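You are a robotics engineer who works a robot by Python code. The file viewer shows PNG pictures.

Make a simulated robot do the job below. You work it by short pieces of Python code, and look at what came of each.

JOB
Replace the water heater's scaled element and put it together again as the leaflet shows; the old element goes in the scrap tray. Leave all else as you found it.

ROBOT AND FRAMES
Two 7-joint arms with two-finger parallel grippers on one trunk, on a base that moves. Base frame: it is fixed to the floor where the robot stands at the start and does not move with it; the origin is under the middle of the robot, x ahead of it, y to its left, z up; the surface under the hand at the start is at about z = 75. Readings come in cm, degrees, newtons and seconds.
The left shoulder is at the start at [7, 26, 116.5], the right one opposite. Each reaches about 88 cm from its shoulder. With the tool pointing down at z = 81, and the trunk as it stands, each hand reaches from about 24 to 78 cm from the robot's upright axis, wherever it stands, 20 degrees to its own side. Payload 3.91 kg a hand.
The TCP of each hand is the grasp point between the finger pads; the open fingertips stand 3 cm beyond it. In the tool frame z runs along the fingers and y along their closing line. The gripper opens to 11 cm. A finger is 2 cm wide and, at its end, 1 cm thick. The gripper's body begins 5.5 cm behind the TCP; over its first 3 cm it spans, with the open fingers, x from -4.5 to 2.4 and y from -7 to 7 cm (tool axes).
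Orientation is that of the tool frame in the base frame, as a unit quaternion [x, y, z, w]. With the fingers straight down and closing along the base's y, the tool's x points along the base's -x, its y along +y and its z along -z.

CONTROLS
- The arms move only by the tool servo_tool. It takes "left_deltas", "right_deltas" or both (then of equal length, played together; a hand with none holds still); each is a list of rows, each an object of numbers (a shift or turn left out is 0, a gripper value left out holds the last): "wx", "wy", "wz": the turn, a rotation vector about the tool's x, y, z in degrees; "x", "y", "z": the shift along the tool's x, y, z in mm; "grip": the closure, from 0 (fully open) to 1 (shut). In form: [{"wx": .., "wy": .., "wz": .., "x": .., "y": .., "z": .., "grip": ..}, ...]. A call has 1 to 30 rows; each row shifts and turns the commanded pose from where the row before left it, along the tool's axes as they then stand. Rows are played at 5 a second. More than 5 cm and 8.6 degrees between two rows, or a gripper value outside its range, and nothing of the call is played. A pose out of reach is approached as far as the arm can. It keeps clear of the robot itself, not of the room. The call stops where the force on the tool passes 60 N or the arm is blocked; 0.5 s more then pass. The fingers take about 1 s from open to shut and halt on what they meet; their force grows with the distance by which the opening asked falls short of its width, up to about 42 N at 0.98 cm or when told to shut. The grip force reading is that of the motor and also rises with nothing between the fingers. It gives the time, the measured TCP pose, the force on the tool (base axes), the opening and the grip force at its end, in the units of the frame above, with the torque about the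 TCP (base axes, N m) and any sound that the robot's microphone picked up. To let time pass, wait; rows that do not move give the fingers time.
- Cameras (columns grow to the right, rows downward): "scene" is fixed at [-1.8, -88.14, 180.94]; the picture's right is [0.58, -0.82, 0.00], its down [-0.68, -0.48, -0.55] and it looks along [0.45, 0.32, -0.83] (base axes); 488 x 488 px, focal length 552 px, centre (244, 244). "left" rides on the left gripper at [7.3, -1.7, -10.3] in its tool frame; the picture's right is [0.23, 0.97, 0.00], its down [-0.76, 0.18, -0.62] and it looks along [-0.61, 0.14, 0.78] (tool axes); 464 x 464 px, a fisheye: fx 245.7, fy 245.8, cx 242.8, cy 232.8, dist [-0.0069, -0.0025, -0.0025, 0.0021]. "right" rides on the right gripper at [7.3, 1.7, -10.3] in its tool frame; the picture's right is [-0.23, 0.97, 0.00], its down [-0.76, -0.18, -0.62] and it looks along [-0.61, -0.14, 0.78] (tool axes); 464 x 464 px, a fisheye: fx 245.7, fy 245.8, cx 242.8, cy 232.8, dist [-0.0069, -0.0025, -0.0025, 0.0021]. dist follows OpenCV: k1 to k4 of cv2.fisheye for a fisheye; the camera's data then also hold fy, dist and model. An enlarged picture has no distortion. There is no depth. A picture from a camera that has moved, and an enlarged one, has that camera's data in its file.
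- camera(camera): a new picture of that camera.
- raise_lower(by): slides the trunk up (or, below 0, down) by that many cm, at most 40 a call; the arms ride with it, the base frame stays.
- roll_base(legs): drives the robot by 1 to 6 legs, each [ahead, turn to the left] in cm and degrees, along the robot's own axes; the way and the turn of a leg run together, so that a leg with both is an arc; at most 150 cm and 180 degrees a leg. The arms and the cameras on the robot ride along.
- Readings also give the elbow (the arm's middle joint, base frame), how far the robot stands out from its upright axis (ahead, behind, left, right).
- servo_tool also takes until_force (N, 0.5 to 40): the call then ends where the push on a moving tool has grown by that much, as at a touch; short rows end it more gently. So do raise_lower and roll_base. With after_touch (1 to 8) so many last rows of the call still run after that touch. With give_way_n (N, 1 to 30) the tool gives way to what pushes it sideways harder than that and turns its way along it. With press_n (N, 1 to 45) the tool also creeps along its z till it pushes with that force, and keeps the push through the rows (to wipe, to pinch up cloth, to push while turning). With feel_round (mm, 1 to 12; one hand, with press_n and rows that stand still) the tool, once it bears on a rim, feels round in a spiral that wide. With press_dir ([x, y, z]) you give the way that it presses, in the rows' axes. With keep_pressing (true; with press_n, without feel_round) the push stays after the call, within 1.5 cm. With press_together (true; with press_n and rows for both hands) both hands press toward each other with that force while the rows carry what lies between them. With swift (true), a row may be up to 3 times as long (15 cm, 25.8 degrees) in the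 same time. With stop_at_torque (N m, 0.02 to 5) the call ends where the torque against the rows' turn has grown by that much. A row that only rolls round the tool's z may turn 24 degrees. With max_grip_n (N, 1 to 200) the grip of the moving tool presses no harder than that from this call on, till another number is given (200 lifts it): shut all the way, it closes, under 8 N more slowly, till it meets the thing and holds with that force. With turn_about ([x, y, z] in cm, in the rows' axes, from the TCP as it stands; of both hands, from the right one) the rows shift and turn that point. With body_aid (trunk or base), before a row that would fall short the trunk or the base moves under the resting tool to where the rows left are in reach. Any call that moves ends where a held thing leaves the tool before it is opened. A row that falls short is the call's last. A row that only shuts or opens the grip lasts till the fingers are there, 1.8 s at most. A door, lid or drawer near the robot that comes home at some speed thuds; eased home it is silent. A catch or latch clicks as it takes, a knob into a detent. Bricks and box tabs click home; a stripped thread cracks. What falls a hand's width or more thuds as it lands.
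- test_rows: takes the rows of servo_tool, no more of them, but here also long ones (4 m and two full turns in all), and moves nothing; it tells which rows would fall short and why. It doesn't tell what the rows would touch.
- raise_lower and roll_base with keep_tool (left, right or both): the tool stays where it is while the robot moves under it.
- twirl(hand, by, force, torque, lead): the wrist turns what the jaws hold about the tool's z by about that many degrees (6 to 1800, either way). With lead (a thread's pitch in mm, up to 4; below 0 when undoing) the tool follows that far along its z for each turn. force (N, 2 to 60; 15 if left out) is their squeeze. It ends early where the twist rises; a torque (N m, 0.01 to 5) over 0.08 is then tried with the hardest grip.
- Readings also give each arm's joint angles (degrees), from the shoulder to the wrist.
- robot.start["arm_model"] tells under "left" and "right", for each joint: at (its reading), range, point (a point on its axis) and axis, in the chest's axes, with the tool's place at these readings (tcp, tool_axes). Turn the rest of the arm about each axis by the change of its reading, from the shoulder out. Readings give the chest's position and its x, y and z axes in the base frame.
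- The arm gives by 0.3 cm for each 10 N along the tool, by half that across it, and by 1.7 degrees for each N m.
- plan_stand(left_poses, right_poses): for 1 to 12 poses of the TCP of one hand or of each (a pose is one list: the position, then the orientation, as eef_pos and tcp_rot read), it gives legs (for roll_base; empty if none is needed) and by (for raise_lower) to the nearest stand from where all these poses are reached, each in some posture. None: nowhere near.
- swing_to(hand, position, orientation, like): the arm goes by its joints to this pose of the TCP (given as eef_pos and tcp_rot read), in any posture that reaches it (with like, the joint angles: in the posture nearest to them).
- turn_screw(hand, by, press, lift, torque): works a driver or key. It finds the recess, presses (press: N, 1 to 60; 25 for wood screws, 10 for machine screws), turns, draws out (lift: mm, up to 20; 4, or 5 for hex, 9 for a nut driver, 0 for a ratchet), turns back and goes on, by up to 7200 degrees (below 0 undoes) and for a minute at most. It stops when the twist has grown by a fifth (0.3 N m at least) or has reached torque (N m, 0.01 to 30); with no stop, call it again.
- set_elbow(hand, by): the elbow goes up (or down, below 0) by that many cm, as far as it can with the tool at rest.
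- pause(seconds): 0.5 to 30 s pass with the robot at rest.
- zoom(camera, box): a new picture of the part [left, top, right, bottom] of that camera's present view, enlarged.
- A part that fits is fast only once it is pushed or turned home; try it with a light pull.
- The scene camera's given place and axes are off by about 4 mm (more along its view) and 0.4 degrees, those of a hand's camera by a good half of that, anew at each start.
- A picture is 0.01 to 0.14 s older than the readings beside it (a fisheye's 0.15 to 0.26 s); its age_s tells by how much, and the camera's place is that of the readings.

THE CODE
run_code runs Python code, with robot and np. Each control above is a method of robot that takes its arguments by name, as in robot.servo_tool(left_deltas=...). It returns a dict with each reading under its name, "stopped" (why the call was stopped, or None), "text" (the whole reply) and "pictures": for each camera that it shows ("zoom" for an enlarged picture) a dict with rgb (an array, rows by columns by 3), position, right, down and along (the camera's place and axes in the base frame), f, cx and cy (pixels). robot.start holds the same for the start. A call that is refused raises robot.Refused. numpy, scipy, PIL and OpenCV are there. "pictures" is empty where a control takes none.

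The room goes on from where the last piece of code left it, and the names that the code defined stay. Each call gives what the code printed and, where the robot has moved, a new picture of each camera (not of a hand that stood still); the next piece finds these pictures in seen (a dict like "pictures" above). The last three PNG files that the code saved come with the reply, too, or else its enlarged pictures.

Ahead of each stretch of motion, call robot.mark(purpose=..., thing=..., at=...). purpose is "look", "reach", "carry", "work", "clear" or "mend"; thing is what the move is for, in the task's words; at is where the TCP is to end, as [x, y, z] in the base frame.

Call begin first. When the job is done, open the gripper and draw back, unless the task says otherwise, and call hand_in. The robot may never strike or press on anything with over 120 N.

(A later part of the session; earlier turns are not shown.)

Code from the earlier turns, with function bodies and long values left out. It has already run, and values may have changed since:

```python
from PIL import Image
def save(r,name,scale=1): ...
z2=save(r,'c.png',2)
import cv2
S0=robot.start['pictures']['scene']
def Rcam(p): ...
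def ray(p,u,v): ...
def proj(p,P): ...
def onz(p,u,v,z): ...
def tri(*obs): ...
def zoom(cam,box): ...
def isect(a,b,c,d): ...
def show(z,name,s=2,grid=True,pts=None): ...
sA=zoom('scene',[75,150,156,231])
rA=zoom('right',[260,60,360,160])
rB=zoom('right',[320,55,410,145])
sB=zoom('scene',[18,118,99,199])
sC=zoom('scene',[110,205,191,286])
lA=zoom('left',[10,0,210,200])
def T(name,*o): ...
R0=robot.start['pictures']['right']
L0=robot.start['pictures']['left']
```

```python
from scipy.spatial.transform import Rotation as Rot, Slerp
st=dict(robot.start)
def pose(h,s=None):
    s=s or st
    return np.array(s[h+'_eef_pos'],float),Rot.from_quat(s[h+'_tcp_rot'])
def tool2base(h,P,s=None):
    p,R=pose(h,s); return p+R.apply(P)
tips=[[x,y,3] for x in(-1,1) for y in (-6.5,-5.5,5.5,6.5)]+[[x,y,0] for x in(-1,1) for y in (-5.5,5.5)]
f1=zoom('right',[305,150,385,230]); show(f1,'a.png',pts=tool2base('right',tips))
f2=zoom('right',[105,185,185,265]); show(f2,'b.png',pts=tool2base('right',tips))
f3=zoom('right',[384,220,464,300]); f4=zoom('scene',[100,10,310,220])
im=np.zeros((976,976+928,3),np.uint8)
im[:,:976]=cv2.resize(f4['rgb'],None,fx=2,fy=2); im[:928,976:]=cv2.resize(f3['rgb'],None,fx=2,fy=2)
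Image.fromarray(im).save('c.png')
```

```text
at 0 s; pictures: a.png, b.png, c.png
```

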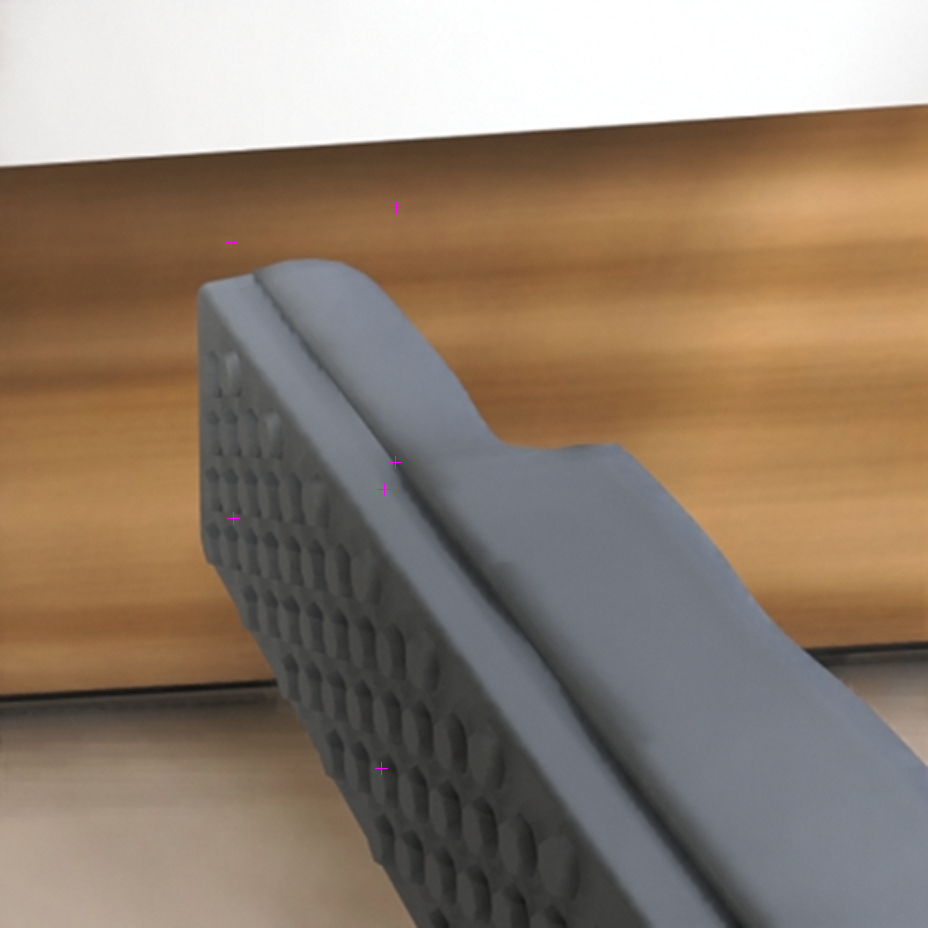

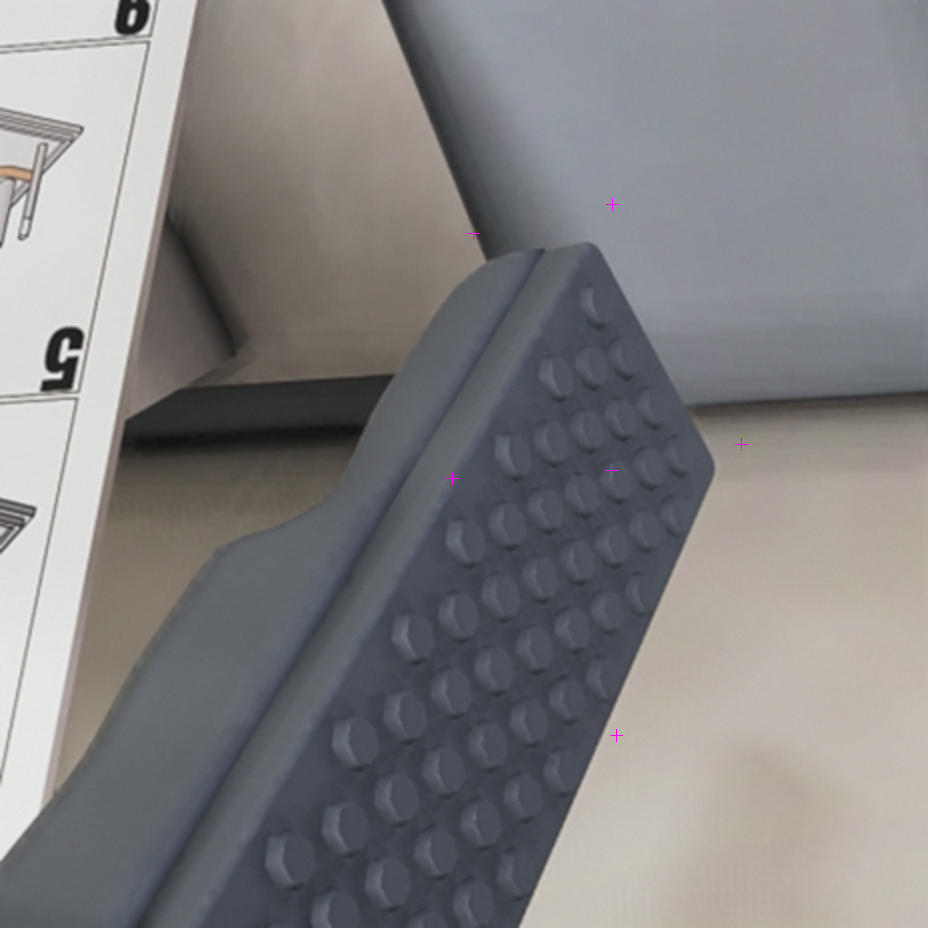

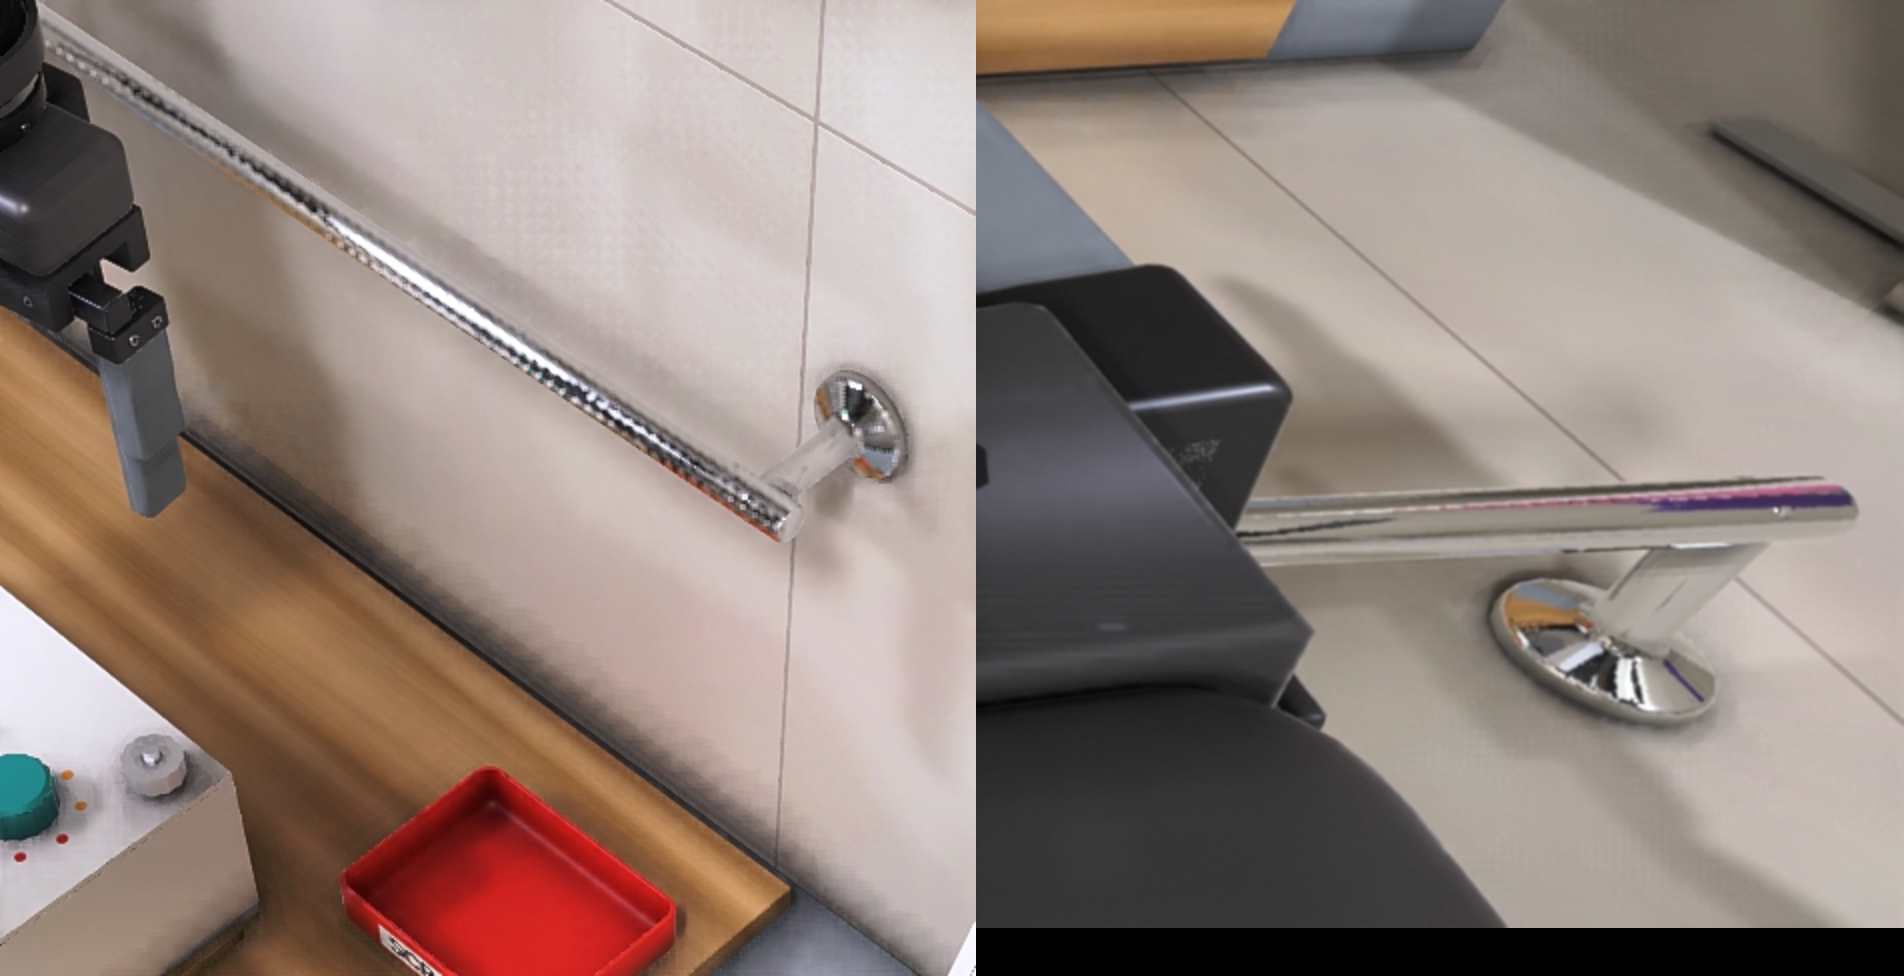

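```python
g1=zoom('left',[105,145,185,225]); show(g1,'a.png',pts=tool2base('left',tips))
g2=zoom('left',[300,185,380,265]); show(g2,'b.png',pts=tool2base('left',tips))
rC=zoom('right',[185,65,265,145]); show(rC,'c.png')
```

```text
at 0 s; pictures: a.png, b.png, c.png
```

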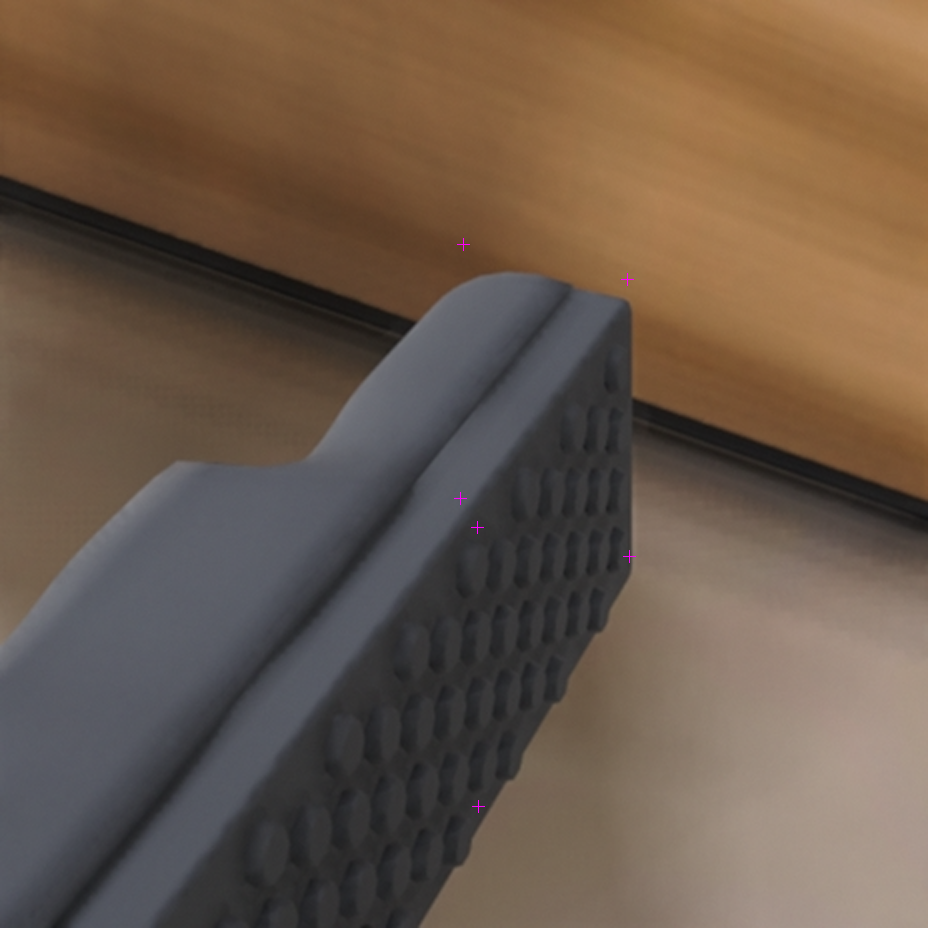

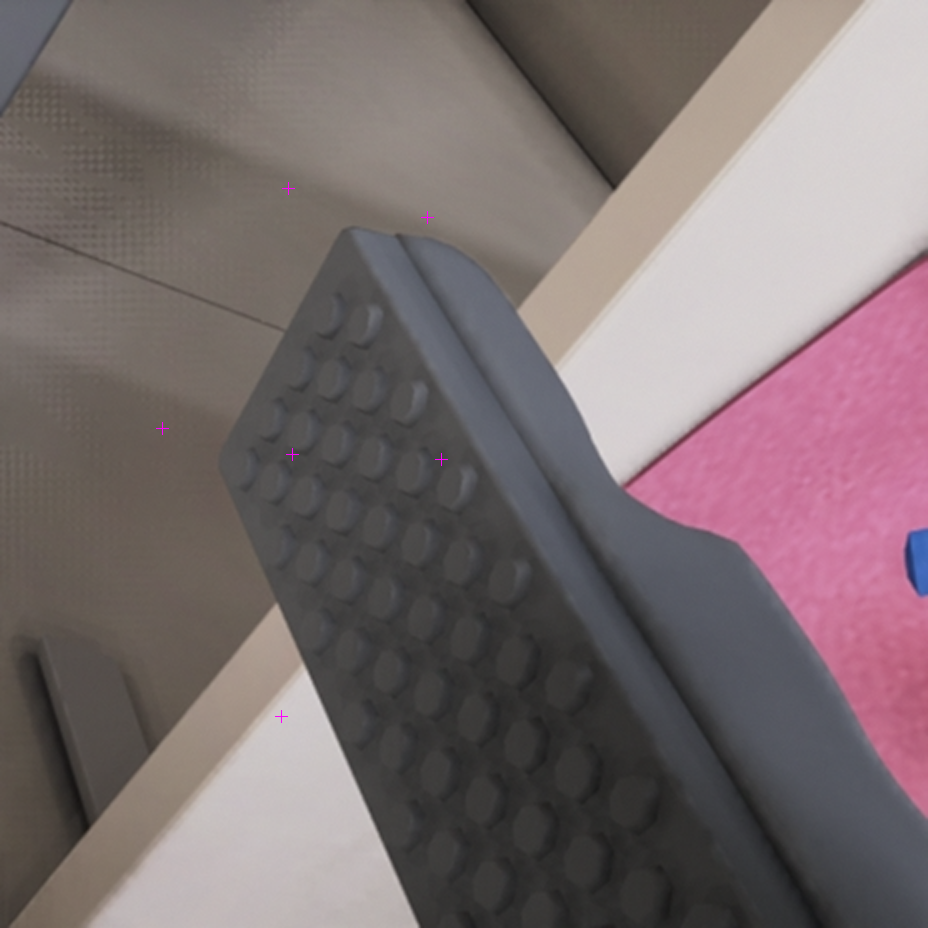

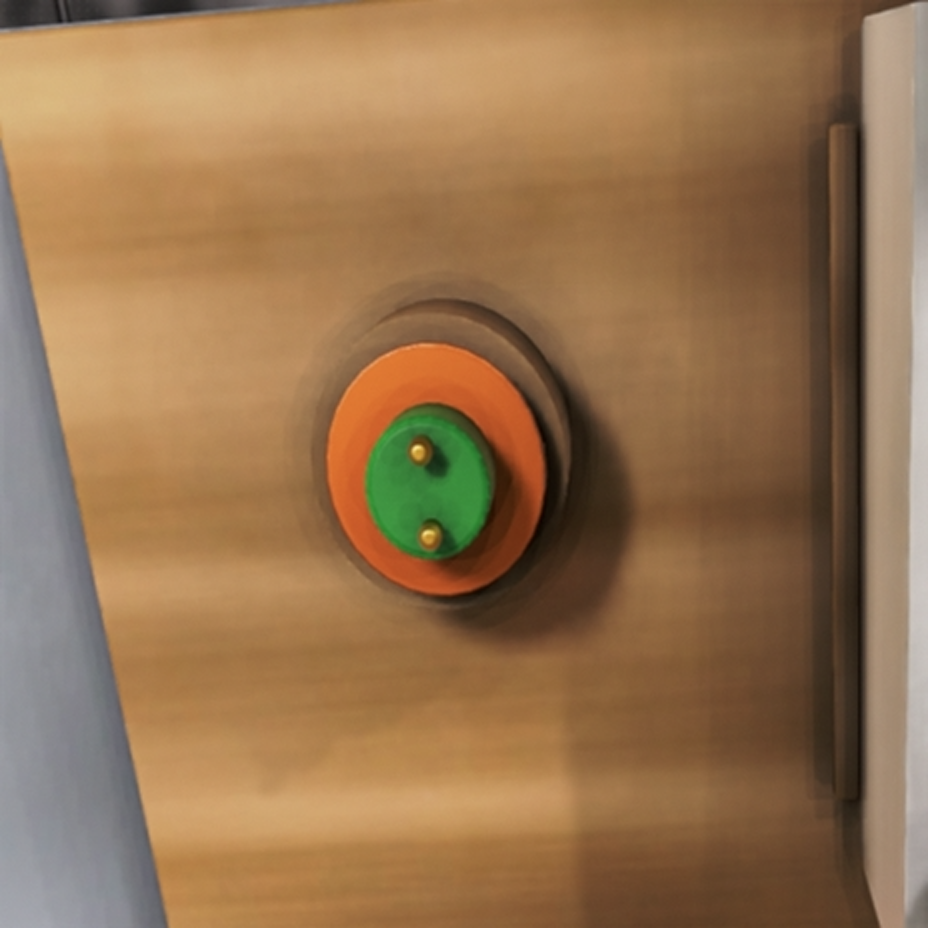

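```python
from scipy.optimize import least_squares
OBS=[]   # (cam, pic, u, v, name, sigma px)
FIN=[]   # (cam, pic, u, v, tool pos, tool rot, sx, sy, halfopen)
def lite(p): return {k:v for k,v in p.items() if k!='rgb'}
def ob(name,*o,s=2,sig=1.0):
    for c,p,u,v in o: OBS.append((c,lite(p),u/s,v/s,name,sig))
S_,R_,L_='scene','right','left'
ob('blue1',(S_,sA,191,394),(R_,rA,443,476),(L_,lA,321,118))
ob('blue2',(R_,rA,452,563),(L_,lA,360,216))
ob('or1',(R_,rA,407,642),(L_,lA,349,274))
ob('or2',(S_,sA,475,322),(R_,rA,333,677),(L_,lA,301,272))
ob('or3',(S_,sA,511,402),(R_,rA,264,653),(L_,lA,232,212))
ob('red1',(S_,sA,462,488),(R_,rA,233,580))
ob('red2',(S_,sA,353,535),(R_,rA,259,490))
ob('studR',(S_,sA,690,262),(R_,rA,221,806),(L_,lA,181,303),sig=1.5)
ob('studL',(R_,rB,620,428),(L_,lA,708,170),sig=1.5)
ob('cFR',(S_,sA,903,318),(R_,rA,135,885),(L_,lA,208,385))
ob('cNR',(S_,sA,159,853),(R_,rA,144,165))
ob('cNL',(R_,rB,711,292),(L_,lA,797,132))
ob('cFL',(S_,sB,765,37),(R_,z2,649,666),(L_,lA,758,636))
ob('hNR',(S_,sB,790,624),(R_,rA,566,495),(L_,lA,369,159),sig=2)
ob('hNL',(S_,sB,598,463),(R_,rA,803,481),(L_,lA,546,258),sig=2)
ob('hFL',(S_,sB,706,391),(R_,rA,778,591),(L_,lA,556,348),sig=2)
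ob('hFR',(S_,sB,899,555),(R_,rA,550,607),(L_,lA,391,263),sig=2)
ob('knobtop',(S_,sA,321,340),(R_,rA,361,565),(L_,lA,197,102),sig=2)
ob('pinN',(S_,sC,393,391),(R_,rC,418,453))
ob('pinF',(S_,sC,459,341),(R_,rC,429,538))
ob('boardFR',(S_,f4,790,887),(R_,z2,70,861),(L_,lA,228,662),sig=2)
def fin(h,p,u,v,sx,sy,s=None):
    s=s or st; P,R=pose(h,s); FIN.append((h,lite(p),u/2,v/2,P,R,sx,sy,s[h+'_gripper_width']/2))
fin(R_,f1,198,284,1,1); fin(R_,f1,203,560,-1,1); fin(R_,f2,592,238,1,-1); fin(R_,f2,719,470,-1,-1)
fin(L_,g1,631,300,1,-1); fin(L_,g1,631,577,-1,-1); fin(L_,g2,348,223,1,1); fin(L_,g2,215,463,-1,1)
CAL={c:np.zeros(6) for c in (S_,R_,L_)}
def cor(c,p,cal=None):
    d=(cal or CAL)[c]; R=Rcam(p); q=dict(p)
    q['position']=np.array(p['position'])+d[:3]@R
    R2=Rot.from_rotvec(np.radians(d[3:])).as_matrix()@R
    q['right'],q['down'],q['along']=R2; return q
PT={}
LEVEL=[['blue1','blue2','or1','or2','or3','red1','red2','cFR','cNR','cNL','cFL']]
def BA(verbose=True):
    global CAL,FG
    names=sorted({o[4] for o in OBS}); names=[n for n in names if sum(o[4]==n for o in OBS)>1]
    x0=[CAL[c] for c in (S_,R_,L_)]+[np.zeros(4)]
    for n in names: x0.append(PT[n] if n in PT else tri(*[(cor(o[0],o[1]),o[2],o[3]) for o in OBS if o[4]==n])[0])
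    x0=np.concatenate(x0); ix={n:22+3*i for i,n in enumerate(names)}
    OO=[o for o in OBS if o[4] in ix]
    def res(x):
        cal={c:x[6*i:6*i+6] for i,c in enumerate((S_,R_,L_))}; g=x[18:22]; r=[]; cache={}
        for c,p,u,v,n,sg in OO:
            k=(c,tuple(p['position']),tuple(p['right']),p['f'],p['cx'],p['cy'])
            if k not in cache: cache[k]=cor(c,p,cal)
            r.append((proj(cache[k],x[ix[n]:ix[n]+3])-[u,v])/sg)
        for c,p,u,v,P,R,sx,sy,w in FIN:
            X=P+R.apply([sx*(1+g[0])+g[1],sy*(w+g[2]),3+g[3]]); r.append((proj(cor(c,p,cal),X)-[u,v])/2)
        r.append(cal[S_]/[.4,.4,.8,.4,.4,.4]); r.append(cal[R_]/.25); r.append(cal[L_]/.25); r.append(g/[.05,.03,.06,.1])
        for lv in LEVEL:
            zz=np.array([x[ix[n]+2] for n in lv if n in ix]); r.append((zz-zz.mean())/.03)
        return np.concatenate(r)
    s=least_squares(res,x0,loss='soft_l1'); x=s.x
    CAL={c:x[6*i:6*i+6] for i,c in enumerate((S_,R_,L_))}; FG=x[18:22]
    C=np.sqrt(np.diag(np.linalg.inv(s.jac.T@s.jac)))
    for n in names: PT[n]=x[ix[n]:ix[n]+3]
    r=res(x)
    if verbose:
        print(CAL,FG,'rms',np.sqrt(np.mean(r**2)))
        for n in names: print(n,PT[n],'+-',C[ix[n]:ix[n]+3],np.array([np.hypot(*r[2*i:2*i+2]) for i,o in enumerate(OO) if o[4]==n]).round(1))
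        print('fin',r[2*len(OO):2*len(OO)+2*len(FIN)])
BA()
for a,b in [('cNR','cNL'),('cFR','cFL'),('cNR','cFR'),('cNL','cFL'),('pinN','pinF'),('hNR','hNL'),('hNR','hFR')]:
    d=PT[b]-PT[a]; print(a,b,np.linalg.norm(d[:2]),np.degrees(np.arctan2(d[1],d[0])))
```

```text
{'scene': array([ 0.18, -0.18,  0.32, -0.34, -0.36, -0.14]), 'right': array([ 0.16, -0.18, -0.19, -0.01, -0.08,  0.12]), 'left': array([-0.24, -0.23,  0.41, -0.02, -0.11,  0.01])} [-0.01 -0.    0.02 -0.04] rms 0.4054082443663606
blue1 [ 44.48 -15.61  87.6 ] +- [0.12 0.08 0.26] [0.3 0.2 0.2]
blue2 [ 46.58 -15.42  87.59] +- [0.13 0.08 0.26] [0.1 0.1]
boardFR [ 70.11 -46.38  76.91] +- [0.28 0.25 0.4 ] [0.3 0.2 0.4]
cFL [57.28 -0.33 87.59] +- [0.14 0.09 0.26] [0.2 0.2 0.3]
cFR [ 53.33 -25.03  87.59] +- [0.14 0.1  0.26] [0.4 0.8 0.5]
cNL [40.55  2.31 87.59] +- [0.12 0.09 0.26] [0.3 0.5]
cNR [ 36.57 -22.36  87.58] +- [0.12 0.09 0.26] [0.9 1.2]
hFL [48.73 -7.64 89.29] +- [0.13 0.1  0.27] [0.4 0.5 0.7]
hFR [ 47.83 -13.42  89.25] +- [0.13 0.1  0.26] [0.3 0.6 0.3]
hNL [46.3  -7.28 89.24] +- [0.13 0.09 0.27] [0.1 0.2 0.4]
hNR [ 45.41 -13.01  89.25] +- [0.13 0.09 0.26] [0.5 1.2 0.2]
knobtop [ 45.7  -18.21  89.61] +- [0.13 0.09 0.26] [0.5 0.6 0.3]
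or1 [ 48.28 -16.66  87.6 ] +- [0.13 0.09 0.26] [0.2 0.4]
or2 [ 48.72 -18.69  87.6 ] +- [0.13 0.08 0.26] [0.4 0.3 0.2]
or3 [ 47.68 -20.52  87.6 ] +- [0.13 0.08 0.26] [0.2 0.3 0.1]
pinF [ 42.73 -32.94  84.43] +- [0.13 0.12 0.27] [0. 0.]
pinN [ 41.23 -32.71  84.47] +- [0.13 0.12 0.27] [0.2 0.2]
red1 [ 45.66 -21.17  87.6 ] +- [0.12 0.09 0.26] [0.3 0.5]
red2 [ 43.72 -20.3   87.6 ] +- [0.12 0.08 0.26] [0.2 0.2]
studL [42.78 -0.43 89.44] +- [0.13 0.09 0.27] [0.1 0.1]
studR [ 50.98 -22.34  89.52] +- [0.14 0.09 0.26] [0.4 1.  0.4]
fin [ 0.19  0.25 -0.24 -1.99  0.1   0.05  0.    0.41 -0.11 -0.06  0.05  0.97 -0.16 -0.52  0.1  -0.06]
cNR cNL 24.99471246378379 80.83399841042645
cFR cFL 25.007458107482606 80.91353325800142
cNR cFR 16.975113963711216 -9.02509450234639
cNL cFL 16.94043622984747 -8.981779182686692
pinN pinF 1.516318295235758 -8.637979321910398
hNR hNL 5.803435124410781 81.19167527837483
hNR hFR 2.4484275346263558 -9.56619741182521
at 0 s; pictures: none, as the robot has not moved
```

```python
PSI=-9.1; HC=np.array([46.93,-11.35,0]); RH=Rot.from_euler('z',PSI,degrees=True)
def H(a,b,z): return HC+RH.apply([a,b,z])
def toH(P): return RH.inv().apply(np.asarray(P)-HC)
for n in PT: print(n,toH(PT[n]))
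Sc=cor(S_,S0); Rc=cor(R_,R0); Lc=cor(L_,L0)
for n,(u,v,z) in dict(boardNR=(149,305,77),boardFR=(270,201,77),tab1=(150,312,75),tab2=(335,487,75),leafL=(265.2,298.7,75),leafR=(431.8,435,75),tabR=(416,487,75),trayA=(174,200,80),trayB=(205,175,80),trayC=(245,205,80),trayD=(214,232,80)).items(): print(n,toH(onz(Sc,u,v,z)))
for n,(u,v,z) in dict(bFL=(240,199,77),bNL=(319,35,77),tFL=(281,217,75),tNL=(367,67,75)).items(): print(n,toH(onz(Lc,u,v,z)))
def ona(p,u,v,a):
    o=toH(p['position']); d=RH.inv().apply(ray(p,u,v)); return o+d*(a-o[0])/d[0]
print('flange',ona(Sc,285,101,29.5),'rail end',ona(Sc,270,122,23),ona(Sc,270,122,22))
print('leaflet top', [ona(Sc,323,181.5,a) for a in (15,20,25,29)])
print('flange R',ona(cor(R_,f3),(1605-976)/2,650/2,29.5))
```

```text
blue1 [-1.75 -4.6  87.6 ]
blue2 [ 0.3  -4.07 87.59]
boardFR [ 28.43 -30.92  76.91]
cFL [ 8.48 12.52 87.59]
cFR [  8.48 -12.49  87.59]
cNL [-8.46 12.48 87.59]
cNR [ -8.49 -12.51  87.58]
hFL [ 1.19  3.95 89.29]
hFR [ 1.21 -1.9  89.25]
hNL [-1.27  3.92 89.24]
hNR [-1.24 -1.88 89.25]
knobtop [-0.13 -6.96 89.61]
or1 [ 2.18 -5.03 87.6 ]
or2 [ 2.93 -6.96 87.6 ]
or3 [ 2.19 -8.93 87.6 ]
pinF [ -0.73 -21.98  84.43]
pinN [ -2.25 -21.99  84.47]
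red1 [ 0.3  -9.89 87.6 ]
red2 [-1.75 -9.34 87.6 ]
studL [-5.82 10.13 89.44]
studR [  5.74 -10.21  89.52]
boardNR [ -9.97 -31.49  77.  ]
boardFR [ 28.43 -30.97  77.  ]
tab1 [-10.42 -31.92  75.  ]
tab2 [-10.24 -82.11  75.  ]
leafL [  9.02 -47.41  75.  ]
leafR [  9.49 -89.5   75.  ]
tabR [ -0.2  -92.52  75.  ]
trayA [ 11.25 -16.24  80.  ]
trayB [ 21.58 -15.88  80.  ]
trayC [ 21.69 -29.12  80.  ]
trayD [ 11.35 -29.45  80.  ]
bFL [27.92 35.   77.  ]
bNL [-9.36 34.68 77.  ]
tFL [29.89 46.32 75.  ]
tNL [-9.46 46.43 75.  ]
flange [ 29.5  -32.11 107.95] rail end [ 23.   -34.11 108.25] [ 22.   -34.95 109.48]
leaflet top [array([ 15.  , -52.64, 113.11]), array([ 20.  , -49.6 , 106.43]), array([ 25.  , -46.55,  99.74]), array([ 29.  , -44.12,  94.39])]
flange R [ 29.5   24.96 107.5 ]
at 0 s; pictures: none, as the robot has not moved
```

```python
RDOWN=Rot.from_quat([0,1,0,0])
def RY(yaw=0): return Rot.from_euler('z',PSI+yaw,degrees=True)*RDOWN
def G(w): return float(np.clip(1-w/11.0,0,1))
GR={'left':0.0,'right':0.0}
def plan(h,wps,acc=45.,start=None):
    """wps: dicts p (base), R, w (opening cm), v (cm/s on the leg to it), r (blend radius at it)"""
    p0,R0_=start or pose(h)
    P=[p0];Rs=[R0_];Gs=[GR[h]];V=[];B=[0]
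    for w in wps:
        P.append(np.array(w.get('p',P[-1]),float)); Rs.append(w.get('R',Rs[-1])); Gs.append(G(w['w']) if 'w' in w else Gs[-1]); V.append(w.get('v',20.)); B.append(w.get('r',3.))
    n=len(wps); Ls=[max(np.linalg.norm(P[i+1]-P[i]),1e-6) for i in range(n)]
    sl=Slerp(np.arange(n+1),Rot.concatenate(Rs))
    ts=np.linspace(0,n,n*300+1)
    def lin(t):
        i=min(int(t),n-1); return P[i]+(P[i+1]-P[i])*(t-i)
    X=np.array([lin(t) for t in ts]); 
    for i in range(1,n):
        a=min(B[i]/Ls[i-1],.5); b=min(B[i]/Ls[i],.5)
        if B[i]<=0: continue
        A_=lin(i-a);C_=lin(i+b)
        m=(ts>i-a)&(ts<i+b); t=ts[m]; s=np.where(t<i,0.5*(t-(i-a))/a,0.5+0.5*(t-i)/b)[:,None]
        X[m]=(1-s)**2*A_+2*s*(1-s)*P[i]+s**2*C_
    RR=sl(ts); ang=np.degrees((RR[:-1].inv()*RR[1:]).magnitude())
    ds=np.maximum(np.linalg.norm(np.diff(X,axis=0),axis=1),1e-7)
    de=np.maximum(ds,ang*22/38.)   # effective length
    vm=np.array([min(V[min(int(t),n-1)],22.) for t in ts]); vm[0]=vm[-1]=1.0
    for i in range(1,len(vm)): vm[i]=min(vm[i],np.sqrt(vm[i-1]**2+2*acc*de[i-1]))
    for i in range(len(vm)-2,-1,-1): vm[i]=min(vm[i],np.sqrt(vm[i+1]**2+2*acc*de[i]))
    tt=np.r_[0,np.cumsum(de/(0.5*(vm[1:]+vm[:-1])))]
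    N=max(1,int(np.ceil(tt[-1]/0.2))); q=np.linspace(0,tt[-1],N+1)[1:]
    tq=np.interp(q,tt,ts); Xq=np.stack([np.interp(q,tt,X[:,k]) for k in range(3)],1); Rq=sl(np.clip(tq,0,n)); gq=np.interp(tq,np.arange(n+1),Gs)
    rows=[];pp,Rp=p0,R0_;gp=GR[h]
    for k in range(N):
        d=Rp.inv().apply(Xq[k]-pp)*10; w=np.degrees((Rp.inv()*Rq[k]).as_rotvec())
        row=dict(x=d[0],y=d[1],z=d[2],wx=w[0],wy=w[1],wz=w[2]); row={a:round(float(b),3) for a,b in row.items()}
        if abs(gq[k]-gp)>1e-6: row['grip']=round(float(gq[k]),4); gp=gq[k]
        rows.append(row); pp,Rp=Xq[k],Rq[k]
    return rows
def yawH(R):
    x=R.apply([-1,0,0]); return (np.degrees(np.arctan2(x[1],x[0]))-PSI+180)%360-180
def rep(h,r=None):
    r=r or st; p,R=pose(h,r); z=RH.inv().apply(R.apply([0,0,1]))
    print(f"{h} t={r['time']} H={toH(p)} yaw={yawH(R):.1f} lean={np.degrees(z[:2])} F={RH.inv().apply(r[h+'_contact_force'])} T={RH.inv().apply(r[h+'_wrist_torque'])} w={r[h+'_gripper_width']} gf={r[h+'_grip_force']} stop={r['stopped']} q={r[h+'_joint angles']}")
    keys=('time','left_','right_','trunk travel','robot x','stands out','chest')
    ex=[l for l in r['text'].split('\n') if l.strip() and not l.startswith(keys)]
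    if ex: print('   ',ex)
def upd(r,h=None):
    global last
    last=r; st.update({k:v for k,v in r.items() if k!='pictures'})
    if h: rep(h,r)
    return r
def servo(h,rows,**kw):
    r=robot.servo_tool(**{h+'_deltas':rows},**kw)
    for row in rows:
        if 'grip' in row: GR[h]=row['grip']
    return upd(r,h)
def go(h,wps,test=False,acc=45.,**kw):
    rows=plan(h,wps,acc=acc)
    if test:
        t=robot.test_rows(**{h+'_deltas':rows[:30]}); print(len(rows),t['text']); return
    while rows:
        r=servo(h,rows[:30],**kw); rows=rows[30:]
        if r['stopped']: break
    return r
def W(a,b,z,yaw=None,**k):
    d=dict(p=H(a,b,z),**k)
    if yaw is not None: d['R']=RY(yaw)
    return d
def mark(purpose,thing,a,b,z): robot.mark(purpose=purpose,thing=thing,at=[round(float(x),1) for x in H(a,b,z)])
rep('right');rep('left')
go('right',[W(-0.1,-7,103,0,w=5.8),W(-0.1,-7,91),W(-0.1,-7,98),W(4,-37,98),W(4,-37,78.4)],test=True)
mark('reach','knob',-0.1,-7,91)
go('right',[W(-0.1,-7,103,0,w=5.8,r=6),W(-0.1,-7,96.5)])
print(last['text'])
```

```text
right t=0.0 H=[ -0.08 -17.92 120.82] yaw=9.1 lean=[-0.02  0.11] F=[ 0.64 -0.2  -0.8 ] T=[0.04 0.02 0.03] w=10.99 gf=0.0 stop=None q=[-28.7, 146.7, 56.9, 107.3, -82.8, 47.9, 151.9]
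left t=0.0 H=[  9.33  28.14 112.81] yaw=9.2 lean=[-0.09 -0.13] F=[-0.53  0.12  1.  ] T=[-0.01  0.01  0.02] w=11.0 gf=0.1 stop=None q=[125.6, 5.4, -121.3, 63.7, -83.6, 43.3, 140.7]
24 right hand would fall short: row 4, 5, 6, 7, 8, 9 (row 4: joint 2, 5, 7 at its end (1 is at the shoulder); short by 1.6 cm and 1.0 degrees; another posture of the arm reaches the last pose; with body_aid the robot looks for a place from which the rows are in reach)
right t=1.5 H=[ -0.33 -13.15 112.49] yaw=5.0 lean=[-0.04  0.34] F=[ 0.13 -0.18  0.3 ] T=[-0.03 -0.01 -0.05] w=8.1 gf=0.1 stop=None q=[-47.5, 145.2, 74.1, 116.0, -83.4, 35.0, 172.5]
    ['right hand out of reach, approached as far as the arm can: row 4 (row 4: joint 2, 5, 7 at its end (1 is at the shoulder); short by 1.7 cm and 1.0 degrees)', "right joints allow a turn about the tool's z of: [0.0, -340.0]"]
time: 1.5
left_eef_pos: [60.55, 14.93, 112.82]
left_tcp_rot: [-0.001, 1.0, -0.001, 0.0]
left_contact_force: [0.4, -0.1, 0.0]
left_wrist_torque: [0.01, -0.03, 0.02]
left_gripper_width: 11.0
left_grip_force: 0.2
left_joint angles: [125.5, 5.4, -121.4, 63.7, -83.6, 43.3, 140.7]
left_elbow: [38.66, 26.93, 137.2]
right_eef_pos: [44.52, -24.28, 112.49]
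right_tcp_rot: [0.036, 0.999, 0.003, 0.0]
right_contact_force: [0.1, -0.2, 0.3]
right_wrist_torque: [-0.03, -0.01, -0.05]
right_gripper_width: 8.1
right_grip_force: 0.1
right_joint angles: [-47.5, 145.2, 74.1, 116.0, -83.4, 35.0, 172.5]
right_elbow: [31.78, -45.22, 138.06]
right hand out of reach, approached as far as the arm can: row 4 (row 4: joint 2, 5, 7 at its end (1 is at the shoulder); short by 1.7 cm and 1.0 degrees)
right joints allow a turn about the tool's z of: [0.0, -340.0]
trunk travel left (down, up): [-67.5, 26.5]
robot x, y, heading: [0.1, 0.02, -0.1]
stands out: [66.0, 28.4, 35.2, 52.4]
chest position: [-0.17, -0.04, 116.53]
chest axes: [[1.0, -0.0002, 0.0005], [0.0002, 1.0, 0.0001], [-0.0005, -0.0001, 1.0]]
at 1 s; pictures: scene, right
```

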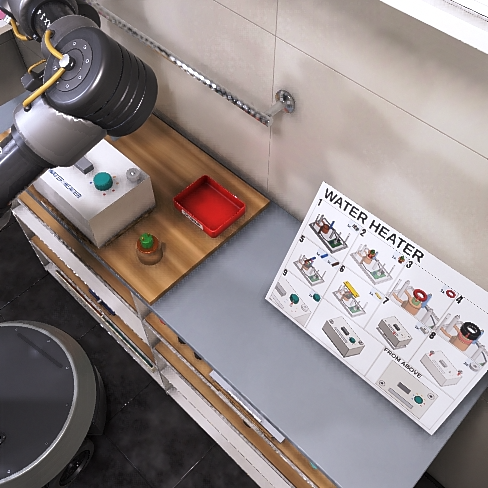

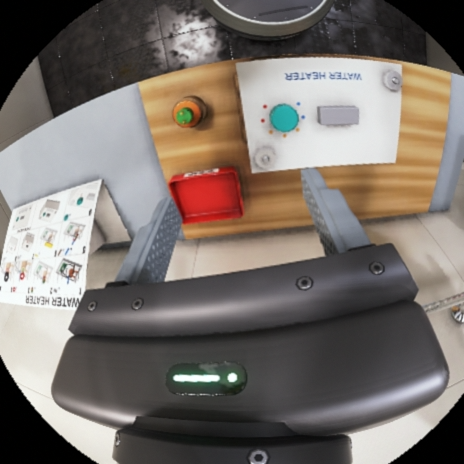

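```python
AM=robot.start['arm_model']
def FK(h,q,chest=None):
    m=AM[h]; R=np.eye(3); t=np.zeros(3); ax=[];pt=[]
    for i in range(7):
        a=np.array(m['axis'][i]); a=a/np.linalg.norm(a); p=np.array(m['point'][i])
        ax.append(R@a); pt.append(R@p+t)
        Ri=Rot.from_rotvec(a*np.radians(q[i]-m['at'][i])).as_matrix()
        t=t+R@(p-Ri@p); R=R@Ri
    c=np.array(st['chest position']) if chest is None else np.array(chest)
    return R@np.array(m['tcp'])+t+c, R@np.array(m['tool_axes']).T, np.array(pt)+c, np.array(ax)
print(FK('right',st['right_joint angles'])[0],st['right_eef_pos'],FK('right',st['right_joint angles'])[2])
LO=np.array(AM['right']['range'])[:,0];HI=np.array(AM['right']['range'])[:,1]
def IK(h,p,R,q0,chest=None,wc=0.0,it=60):
    q=np.array(q0,float); Rm=R.as_matrix()
    for k in range(it):
        x,Rx,pt,ax=FK(h,q,chest)
        e=np.r_[p-x,20*Rot.from_matrix(Rm@Rx.T).as_rotvec()]
        J=np.vstack([np.cross(ax,x-pt).T,20*ax.T])
        Ji=J.T@np.linalg.inv(J@J.T+0.5*np.eye(6))
        u=(q-(LO+HI)/2)/((HI-LO)/2); g=-wc*u**7
        dq=Ji@e+(np.eye(7)-np.linalg.pinv(J)@J)@g*(k<it-8)
        dq*=min(1,0.3/max(np.abs(dq).max(),1e-9))
        q=np.clip(q+np.degrees(dq),LO,HI)
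        if wc==0 and np.linalg.norm(e)<1e-3: break
    return q,np.linalg.norm(e)
def marg(q): return np.minimum(q-LO,HI-q)
rng=np.random.default_rng(0)
def families(h,p,R,chest=None,n=25):
    out=[]
    for i in range(n):
        q,e=IK(h,p,R,LO+(HI-LO)*rng.random(7),chest,wc=0.6)
        if e<0.05 and not any(np.abs(q-o).max()<20 for o in out): out.append(q)
    return sorted(out,key=lambda q:-marg(q)[:6].min())
for dz in (0,13,25):
    ch=[0,0,116.5+dz]
    for h,P in (('right',H(0,-7,91)),('left',H(0,3,87))):
        print(dz,h)
        for q in families(h,P,RY(0),ch,n=18)[:4]: print('   ',q.round(0),'m',marg(q)[:6].min().round(0),'elbow',FK(h,q,ch)[2][3].round(0))
```

```text
[ 44.52 -24.25 112.36] [44.52, -24.28, 112.49] [[  6.81 -18.81 116.54]
 [  6.81 -26.04 116.54]
 [ 13.68 -32.52 122.84]
 [ 31.55 -45.19 138.06]
 [ 40.17 -23.43 137.71]
 [ 44.53 -24.31 131.36]
 [ 44.53 -24.29 125.86]]
0 right
    [ 111.   24. -120.  118.  -63.    7. -170.] m 21.0 elbow [ 41. -39. 128.]
0 left
    [  94.  -13. -103.   77.  -77.    7.  172.] m 7.0 elbow [ 43.  14. 118.]
13 right
13 left
    [  74.  -15. -100.   61.  -77.  -11.  157.] m 7.0 elbow [ 41.  13. 119.]
    [  28.  -19.  -45.   75.   25. -109.   15.] m 4.0 elbow [ 26.  12. 100.]
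25 right
    [  66.   25. -102.   91.  -68.  -22.  163.] m 16.0 elbow [ 39. -39. 127.]
    [   9.   -1.  -12.   97.    2. -106.   19.] m 9.0 elbow [ 16. -24. 105.]
    [  11.    3.  -22.   96.   25. -106.    6.] m 9.0 elbow [ 17. -27. 105.]
25 left
    [ 34. -17. -37.  46. -47. -79.  77.] m 6.0 elbow [ 29.  13. 113.]
    [ 27. -18. -34.  53. -22. -86.  51.] m 5.0 elbow [ 26.  12. 111.]
at 1 s; pictures: none, as the robot has not moved
```

```python
def FKv(h,Q):
    m=AM[h]; N=len(Q); R=np.tile(np.eye(3),(N,1,1)); t=np.zeros((N,3)); ax=np.zeros((N,7,3)); pt=np.zeros((N,7,3))
    for i in range(7):
        a=np.array(m['axis'][i]); a=a/np.linalg.norm(a); p=np.array(m['point'][i])
        ax[:,i]=R@a; pt[:,i]=R@p+t
        K=np.array([[0,-a[2],a[1]],[a[2],0,-a[0]],[-a[1],a[0],0]]); th=np.radians(Q[:,i]-m['at'][i])[:,None,None]
        Ri=np.eye(3)+np.sin(th)*K+(1-np.cos(th))*(K@K)
        t=t+np.einsum('nij,nj->ni',R,p-Ri@p); R=R@Ri
    return R@np.array(m['tcp'])+t, R@np.array(m['tool_axes']).T, pt, ax
def manifold(h,p,R,chest,N=500,it=35):
    Q=LO+(HI-LO)*rng.random((N,7)); p=np.asarray(p)-chest; Rm=R.as_matrix()
    for k in range(it):
        x,Rx,pt,ax=FKv(h,Q)
        e=np.c_[p-x,20*Rot.from_matrix(Rm@Rx.transpose(0,2,1)).as_rotvec()]
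        J=np.concatenate([np.cross(ax,x[:,None]-pt),20*ax],2).transpose(0,2,1)
        dq=np.einsum('nij,ni->nj',J,np.linalg.solve(J@J.transpose(0,2,1)+0.3*np.eye(6),e[...,None])[...,0])
        dq*=np.minimum(1,0.5/np.maximum(np.abs(dq).max(1),1e-9))[:,None]
        Q=(Q+np.degrees(dq)+180)%360-180
    ok=(np.linalg.norm(e,axis=1)<0.05)&((Q[:,:6]>LO[:6])&(Q[:,:6]<HI[:6])).all(1)
    return Q[ok],pt[ok][:,3]+chest
def branches(h,p,R,chest,N=700,pr=True):
    Q,E=manifold(h,p,R,np.array(chest,float),N)
    if len(Q)==0:
        if pr: print('    none')
        return []
    from scipy.cluster.hierarchy import fcluster,linkage
    lab=fcluster(linkage(Q[:,:6],'single'),30,'distance') if len(Q)>1 else np.array([1])
    out=[]
    for l in set(lab):
        q=Q[lab==l];e=E[lab==l]; m=np.minimum(q-LO,HI-q)[:,:6].min(1); i=m.argmax(); out.append((m[i],q[i],e[i]))
        if pr: print('    n',len(q),'m',m[i].round(0),q[i].round(0),'elbow',e[i].round(0),'q1 range',q[:,0].min().round(0),q[:,0].max().round(0))
    return out
import time; t0=time.time()
for dz in (-10,0,13,25):
    for h,P in (('right',H(0,-7,91)),('right',H(0,3,87)),('right',H(0,-45,78)),('left',H(0,3,87)),('left',H(0,25,80))):
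        print(dz,h,toH(P)); branches(h,P,RY(0),[0,0,116.5+dz])
print(time.time()-t0)
```

```text
-10 right [ 0. -7. 91.]
    n 40 m 24.0 [ 127.   24. -122.  119.  -60.   22. -169.] elbow [ 36. -39. 127.] q1 range 111.0 140.0
-10 right [-0.  3. 87.]
    n 42 m 26.0 [ 119.    9. -119.  109.  -58.   20. -163.] elbow [ 41. -29. 124.] q1 range 104.0 135.0
-10 right [ -0. -45.  78.]
    n 42 m 29.0 [109.  11. 117. 107.  55.  10. 164.] elbow [ 42. -36. 117.] q1 range 93.0 130.0
    n 24 m 10.0 [ 123.   75. -137.  105.  -74.    4.  126.] elbow [ 18. -62. 111.] q1 range 100.0 129.0
    n 49 m 27.0 [-39. 118.   7. 107. -50.  11. 132.] elbow [ 21. -59. 119.] q1 range -66.0 -38.0
-10 left [-0.  3. 87.]
    n 42 m 10.0 [ 110.  -13. -105.   81.  -74.   22.  176.] elbow [ 41.  15. 118.] q1 range 104.0 130.0
-10 left [-0. 25. 80.]
    n 51 m 25.0 [ 110.   14. -122.  104.  -59.   12.  168.] elbow [ 43.  33. 117.] q1 range 95.0 122.0
0 right [ 0. -7. 91.]
    n 37 m 24.0 [ 113.   23. -123.  119.  -60.    8. -169.] elbow [ 41. -38. 129.] q1 range 97.0 125.0
0 right [-0.  3. 87.]
    n 46 m 25.0 [ 106.    8. -122.  106.  -57.    8. -165.] elbow [ 44. -28. 126.] q1 range 90.0 118.0
0 right [ -0. -45.  78.]
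    n 45 m 26.0 [ 93.  12. 121.  98.  58.  -1. 171.] elbow [ 44. -36. 117.] q1 range 77.0 110.0
    n 48 m 23.0 [  95.   74. -124.   98.  -61.   -2.  122.] elbow [ 20. -62. 116.] q1 range 43.0 109.0
    n 46 m 6.0 [-60. 127.  -0. 101. -23.   7. 137.] elbow [ 28. -56. 125.] q1 range -65.0 -60.0
0 left [-0.  3. 87.]
    n 53 m 9.0 [  96.  -14. -106.   78.  -74.   10.  173.] elbow [ 43.  14. 120.] q1 range 90.0 113.0
0 left [-0. 25. 80.]
    n 42 m 25.0 [  96.   14. -122.   97.  -59.    2.  163.] elbow [ 44.  33. 119.] q1 range 80.0 106.0
13 right [ 0. -7. 91.]
    n 41 m 24.0 [  93.   23. -122.  109.  -60.   -7. -177.] elbow [ 43. -38. 130.] q1 range 78.0 104.0
13 right [-0.  3. 87.]
    n 47 m 25.0 [  87.    7. -122.   94.  -58.   -5. -174.] elbow [ 45. -28. 126.] q1 range 71.0 99.0
13 right [ -0. -45.  78.]
    n 117 m 37.0 [  65.   65. -110.   82.  -47.   -4.  115.] elbow [ 23. -59. 121.] q1 range 16.0 84.0
    n 87 m 14.0 [  12.   11.   41.   85.    1. -101.  -33.] elbow [ 17. -35.  94.] q1 range 11.0 24.0
    n 42 m 23.0 [  71.   11.  120.   79.   61.  -13. -172.] elbow [ 41. -36. 116.] q1 range 54.0 84.0
13 left [-0.  3. 87.]
    n 46 m 8.0 [  76.  -15. -103.   62.  -75.   -8.  159.] elbow [ 41.  13. 120.] q1 range 69.0 92.0
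    n 66 m 5.0 [  30.  -18.  -49.   73.   36. -110.    7.] elbow [ 26.  12. 100.] q1 range 25.0 37.0
13 left [-0. 25. 80.]
    n 75 m 27.0 [  77.   12. -119.   80.  -57.   -7.  150.] elbow [ 43.  31. 120.] q1 range 56.0 88.0
    n 90 m 11.0 [  18.   -5.  -15.   85.    0. -104.    7.] elbow [21. 22. 95.] q1 range 18.0 29.0
25 right [ 0. -7. 91.]
    n 70 m 28.0 [  75.   21. -119.   93.  -56.  -15.  169.] elbow [ 42. -37. 131.] q1 range 53.0 88.0
    n 89 m 9.0 [   9.   -1.  -12.   97.    2. -106.   19.] elbow [ 16. -24. 105.] q1 range 9.0 23.0
25 right [-0.  3. 87.]
    n 99 m 28.0 [  70.    5. -118.   74.  -56.  -12.  170.] elbow [ 42. -27. 127.] q1 range 43.0 81.0
    n 93 m 17.0 [ 15.  -6. -28.  80.  18. -96.  19.] elbow [ 19. -21. 106.] q1 range 14.0 25.0
25 right [ -0. -45.  78.]
    n 318 m 46.0 [  46.   51. -101.   55.  -37.    2.  106.] elbow [ 25. -54. 123.] q1 range 11.0 62.0
25 left [-0.  3. 87.]
    n 179 m 6.0 [ 40. -17. -44.  39. -58. -70.  92.] elbow [ 31.  13. 116.] q1 range 24.0 65.0
25 left [-0. 25. 80.]
    n 238 m 30.0 [  58.    7. -107.   51.  -54.  -12.  126.] elbow [ 39.  28. 121.] q1 range 19.0 70.0
7.45174241065979
at 1 s; pictures: none, as the robot has not moved
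```

```python
keys=[(0,-7,91),(5.8,-10.2,91),(-5.8,10.2,91),(-5.8,10.2,97),(0,1,104),(0,-54,104),(0,-54,89),(0,3,85),(14,10,80),(14,-8,80),(14,20,80),(15,-22.7,85),(-1.5,-22,85),(0,-37,78),(0,20,80)]
for dz in (0,12,22):
    print('dz',dz)
    for k in keys:
        o=[b for b in branches('right',H(*k),RY(0),[0,0,116.5+dz],N=400,pr=False) if b[1][2]<-60]
        print('  ',k,[(round(m),q.round(0).tolist()) for m,q,e in o])
q0=np.array(st['right_joint angles']); q1=np.array([113,23,-123,119,-60,8,100.])
Q=q0+(q1-q0)*np.linspace(0,1,11)[:,None]; x,Rx,pt,ax=FKv('right',Q)
for i in range(11): print(toH(x[i]+[0,0,116.5]),Rx[i][:,2],'elbow',toH(pt[i,3]+[0,0,116.5]))
print('sill',ona(Sc,400,12,27),ona(Sc,488,52,27))
```

```text
dz 0
   (0, -7, 91) [(24, [113.0, 23.0, -123.0, 119.0, -60.0, 8.0, -169.0])]
   (5.8, -10.2, 91) [(22, [112.0, 27.0, -125.0, 108.0, -61.0, 12.0, 177.0])]
   (-5.8, 10.2, 91) [(21, [108.0, -2.0, -112.0, 108.0, -63.0, 11.0, -153.0])]
   (-5.8, 10.2, 97) [(22, [119.0, -1.0, -113.0, 109.0, -58.0, 20.0, -150.0])]
   (0, 1, 104) [(26, [130.0, 12.0, -121.0, 111.0, -56.0, 29.0, -164.0])]
   (0, -54, 104) []
   (0, -54, 89) [(6, [129.0, 80.0, -141.0, 89.0, -78.0, 7.0, 106.0])]
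   (0, 3, 85) [(24, [104.0, 7.0, -123.0, 105.0, -56.0, 6.0, -165.0])]
   (14, 10, 80) [(14, [87.0, -9.0, -117.0, 43.0, -69.0, 17.0, 155.0])]
   (14, -8, 80) [(22, [93.0, 19.0, -121.0, 76.0, -62.0, 10.0, 158.0])]
   (14, 20, 80) []
   (15, -22.7, 85) [(21, [102.0, 36.0, -126.0, 82.0, -62.0, 13.0, 146.0])]
   (-1.5, -22, 85) [(19, [105.0, 48.0, -125.0, 124.0, -65.0, -4.0, 171.0])]
   (0, -37, 78) [(22, [96.0, 66.0, -125.0, 107.0, -60.0, -6.0, 137.0])]
   (0, 20, 80) [(8, [85.0, -15.0, -105.0, 63.0, -75.0, 2.0, 178.0])]
dz 12
   (0, -7, 91) [(24, [95.0, 22.0, -123.0, 110.0, -59.0, -6.0, -176.0])]
   (5.8, -10.2, 91) [(24, [94.0, 26.0, -122.0, 99.0, -60.0, -1.0, 171.0])]
   (-5.8, 10.2, 91) [(20, [91.0, -3.0, -116.0, 99.0, -64.0, -3.0, -160.0])]
   (-5.8, 10.2, 97) [(20, [101.0, -3.0, -115.0, 105.0, -63.0, 4.0, -155.0])]
   (0, 1, 104) [(26, [113.0, 11.0, -121.0, 111.0, -58.0, 12.0, -164.0])]
   (0, -54, 104) [(2, [137.0, 79.0, -144.0, 89.0, -82.0, 8.0, 106.0])]
   (0, -54, 89) [(23, [93.0, 77.0, -124.0, 82.0, -59.0, 5.0, 106.0])]
   (0, 3, 85) [(25, [86.0, 7.0, -122.0, 93.0, -58.0, -5.0, -175.0])]
   (14, 10, 80) []
   (14, -8, 80) [(28, [78.0, 15.0, -119.0, 59.0, -56.0, 5.0, 148.0])]
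   (14, 20, 80) []
   (15, -22.7, 85) [(27, [85.0, 33.0, -120.0, 70.0, -57.0, 6.0, 139.0])]
   (-1.5, -22, 85) [(25, [85.0, 46.0, -122.0, 111.0, -58.0, -16.0, 161.0])]
   (0, -37, 78) [(34, [70.0, 61.0, -113.0, 92.0, -49.0, -11.0, 128.0])]
   (0, 20, 80) []
dz 22
   (0, -7, 91) [(26, [80.0, 21.0, -121.0, 98.0, -56.0, -13.0, 174.0])]
   (5.8, -10.2, 91) [(28, [80.0, 25.0, -119.0, 87.0, -56.0, -7.0, 162.0])]
   (-5.8, 10.2, 91) [(20, [77.0, -3.0, -117.0, 86.0, -63.0, -11.0, -171.0])]
   (-5.8, 10.2, 97) [(19, [86.0, -4.0, -118.0, 95.0, -63.0, -6.0, -163.0])]
   (0, 1, 104) [(23, [98.0, 11.0, -120.0, 105.0, -61.0, 0.0, -169.0])]
   (0, -54, 104) [(16, [106.0, 79.0, -128.0, 86.0, -68.0, 4.0, 106.0])]
   (0, -54, 89) [(36, [65.0, 70.0, -109.0, 70.0, -48.0, 5.0, 103.0])]
   (0, 3, 85) [(26, [70.0, 6.0, -116.0, 76.0, -58.0, -13.0, 170.0])]
   (14, 10, 80) []
   (14, -8, 80) [(25, [64.0, 3.0, -121.0, 27.0, -51.0, 13.0, 135.0])]
   (14, 20, 80) []
   (15, -22.7, 85) [(31, [70.0, 27.0, -115.0, 51.0, -53.0, 6.0, 129.0])]
   (-1.5, -22, 85) [(32, [68.0, 43.0, -115.0, 96.0, -51.0, -20.0, 149.0])]
   (0, -37, 78) [(42, [53.0, 52.0, -105.0, 73.0, -41.0, -9.0, 119.0])]
   (0, 20, 80) []
[ -0.18 -13.06 112.33] [-0.  0. -1.] elbow [ -9.68 -35.78 138.03]
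[  1.54 -25.05 114.3 ] [ 0.11 -0.   -0.99] elbow [-17.26 -43.9  139.15]
[  0.13 -34.66 112.81] [ 0.17  0.07 -0.98] elbow [-24.23 -50.74 135.95]
[ -1.83 -39.42 107.68] [ 0.22  0.2  -0.95] elbow [-28.68 -55.51 129.33]
[ -2.48 -38.22 100.92] [ 0.23  0.38 -0.9 ] elbow [-29.36 -57.66 121.14]
[ -1.76 -31.75  95.22] [ 0.19  0.54 -0.82] elbow [-26.08 -57.   113.69]
[ -1.05 -22.29  92.08] [ 0.09  0.65 -0.76] elbow [-19.82 -53.75 109.08]
[ -1.57 -12.9   91.03] [-0.05  0.65 -0.76] elbow [-12.37 -48.47 108.6 ]
[-2.93 -6.35 90.58] [-0.15  0.53 -0.83] elbow [ -5.82 -41.88 112.45]
[-3.14 -4.34 90.1 ] [-0.14  0.3  -0.94] elbow [ -1.97 -34.75 119.76]
[-0.23 -7.13 91.08] [-0.01 -0.01 -1.  ] elbow [ -1.93 -27.69 128.97]
sill [ 27.   -52.22 137.22] [ 27.   -65.17 137.69]
at 1 s; pictures: none, as the robot has not moved
```

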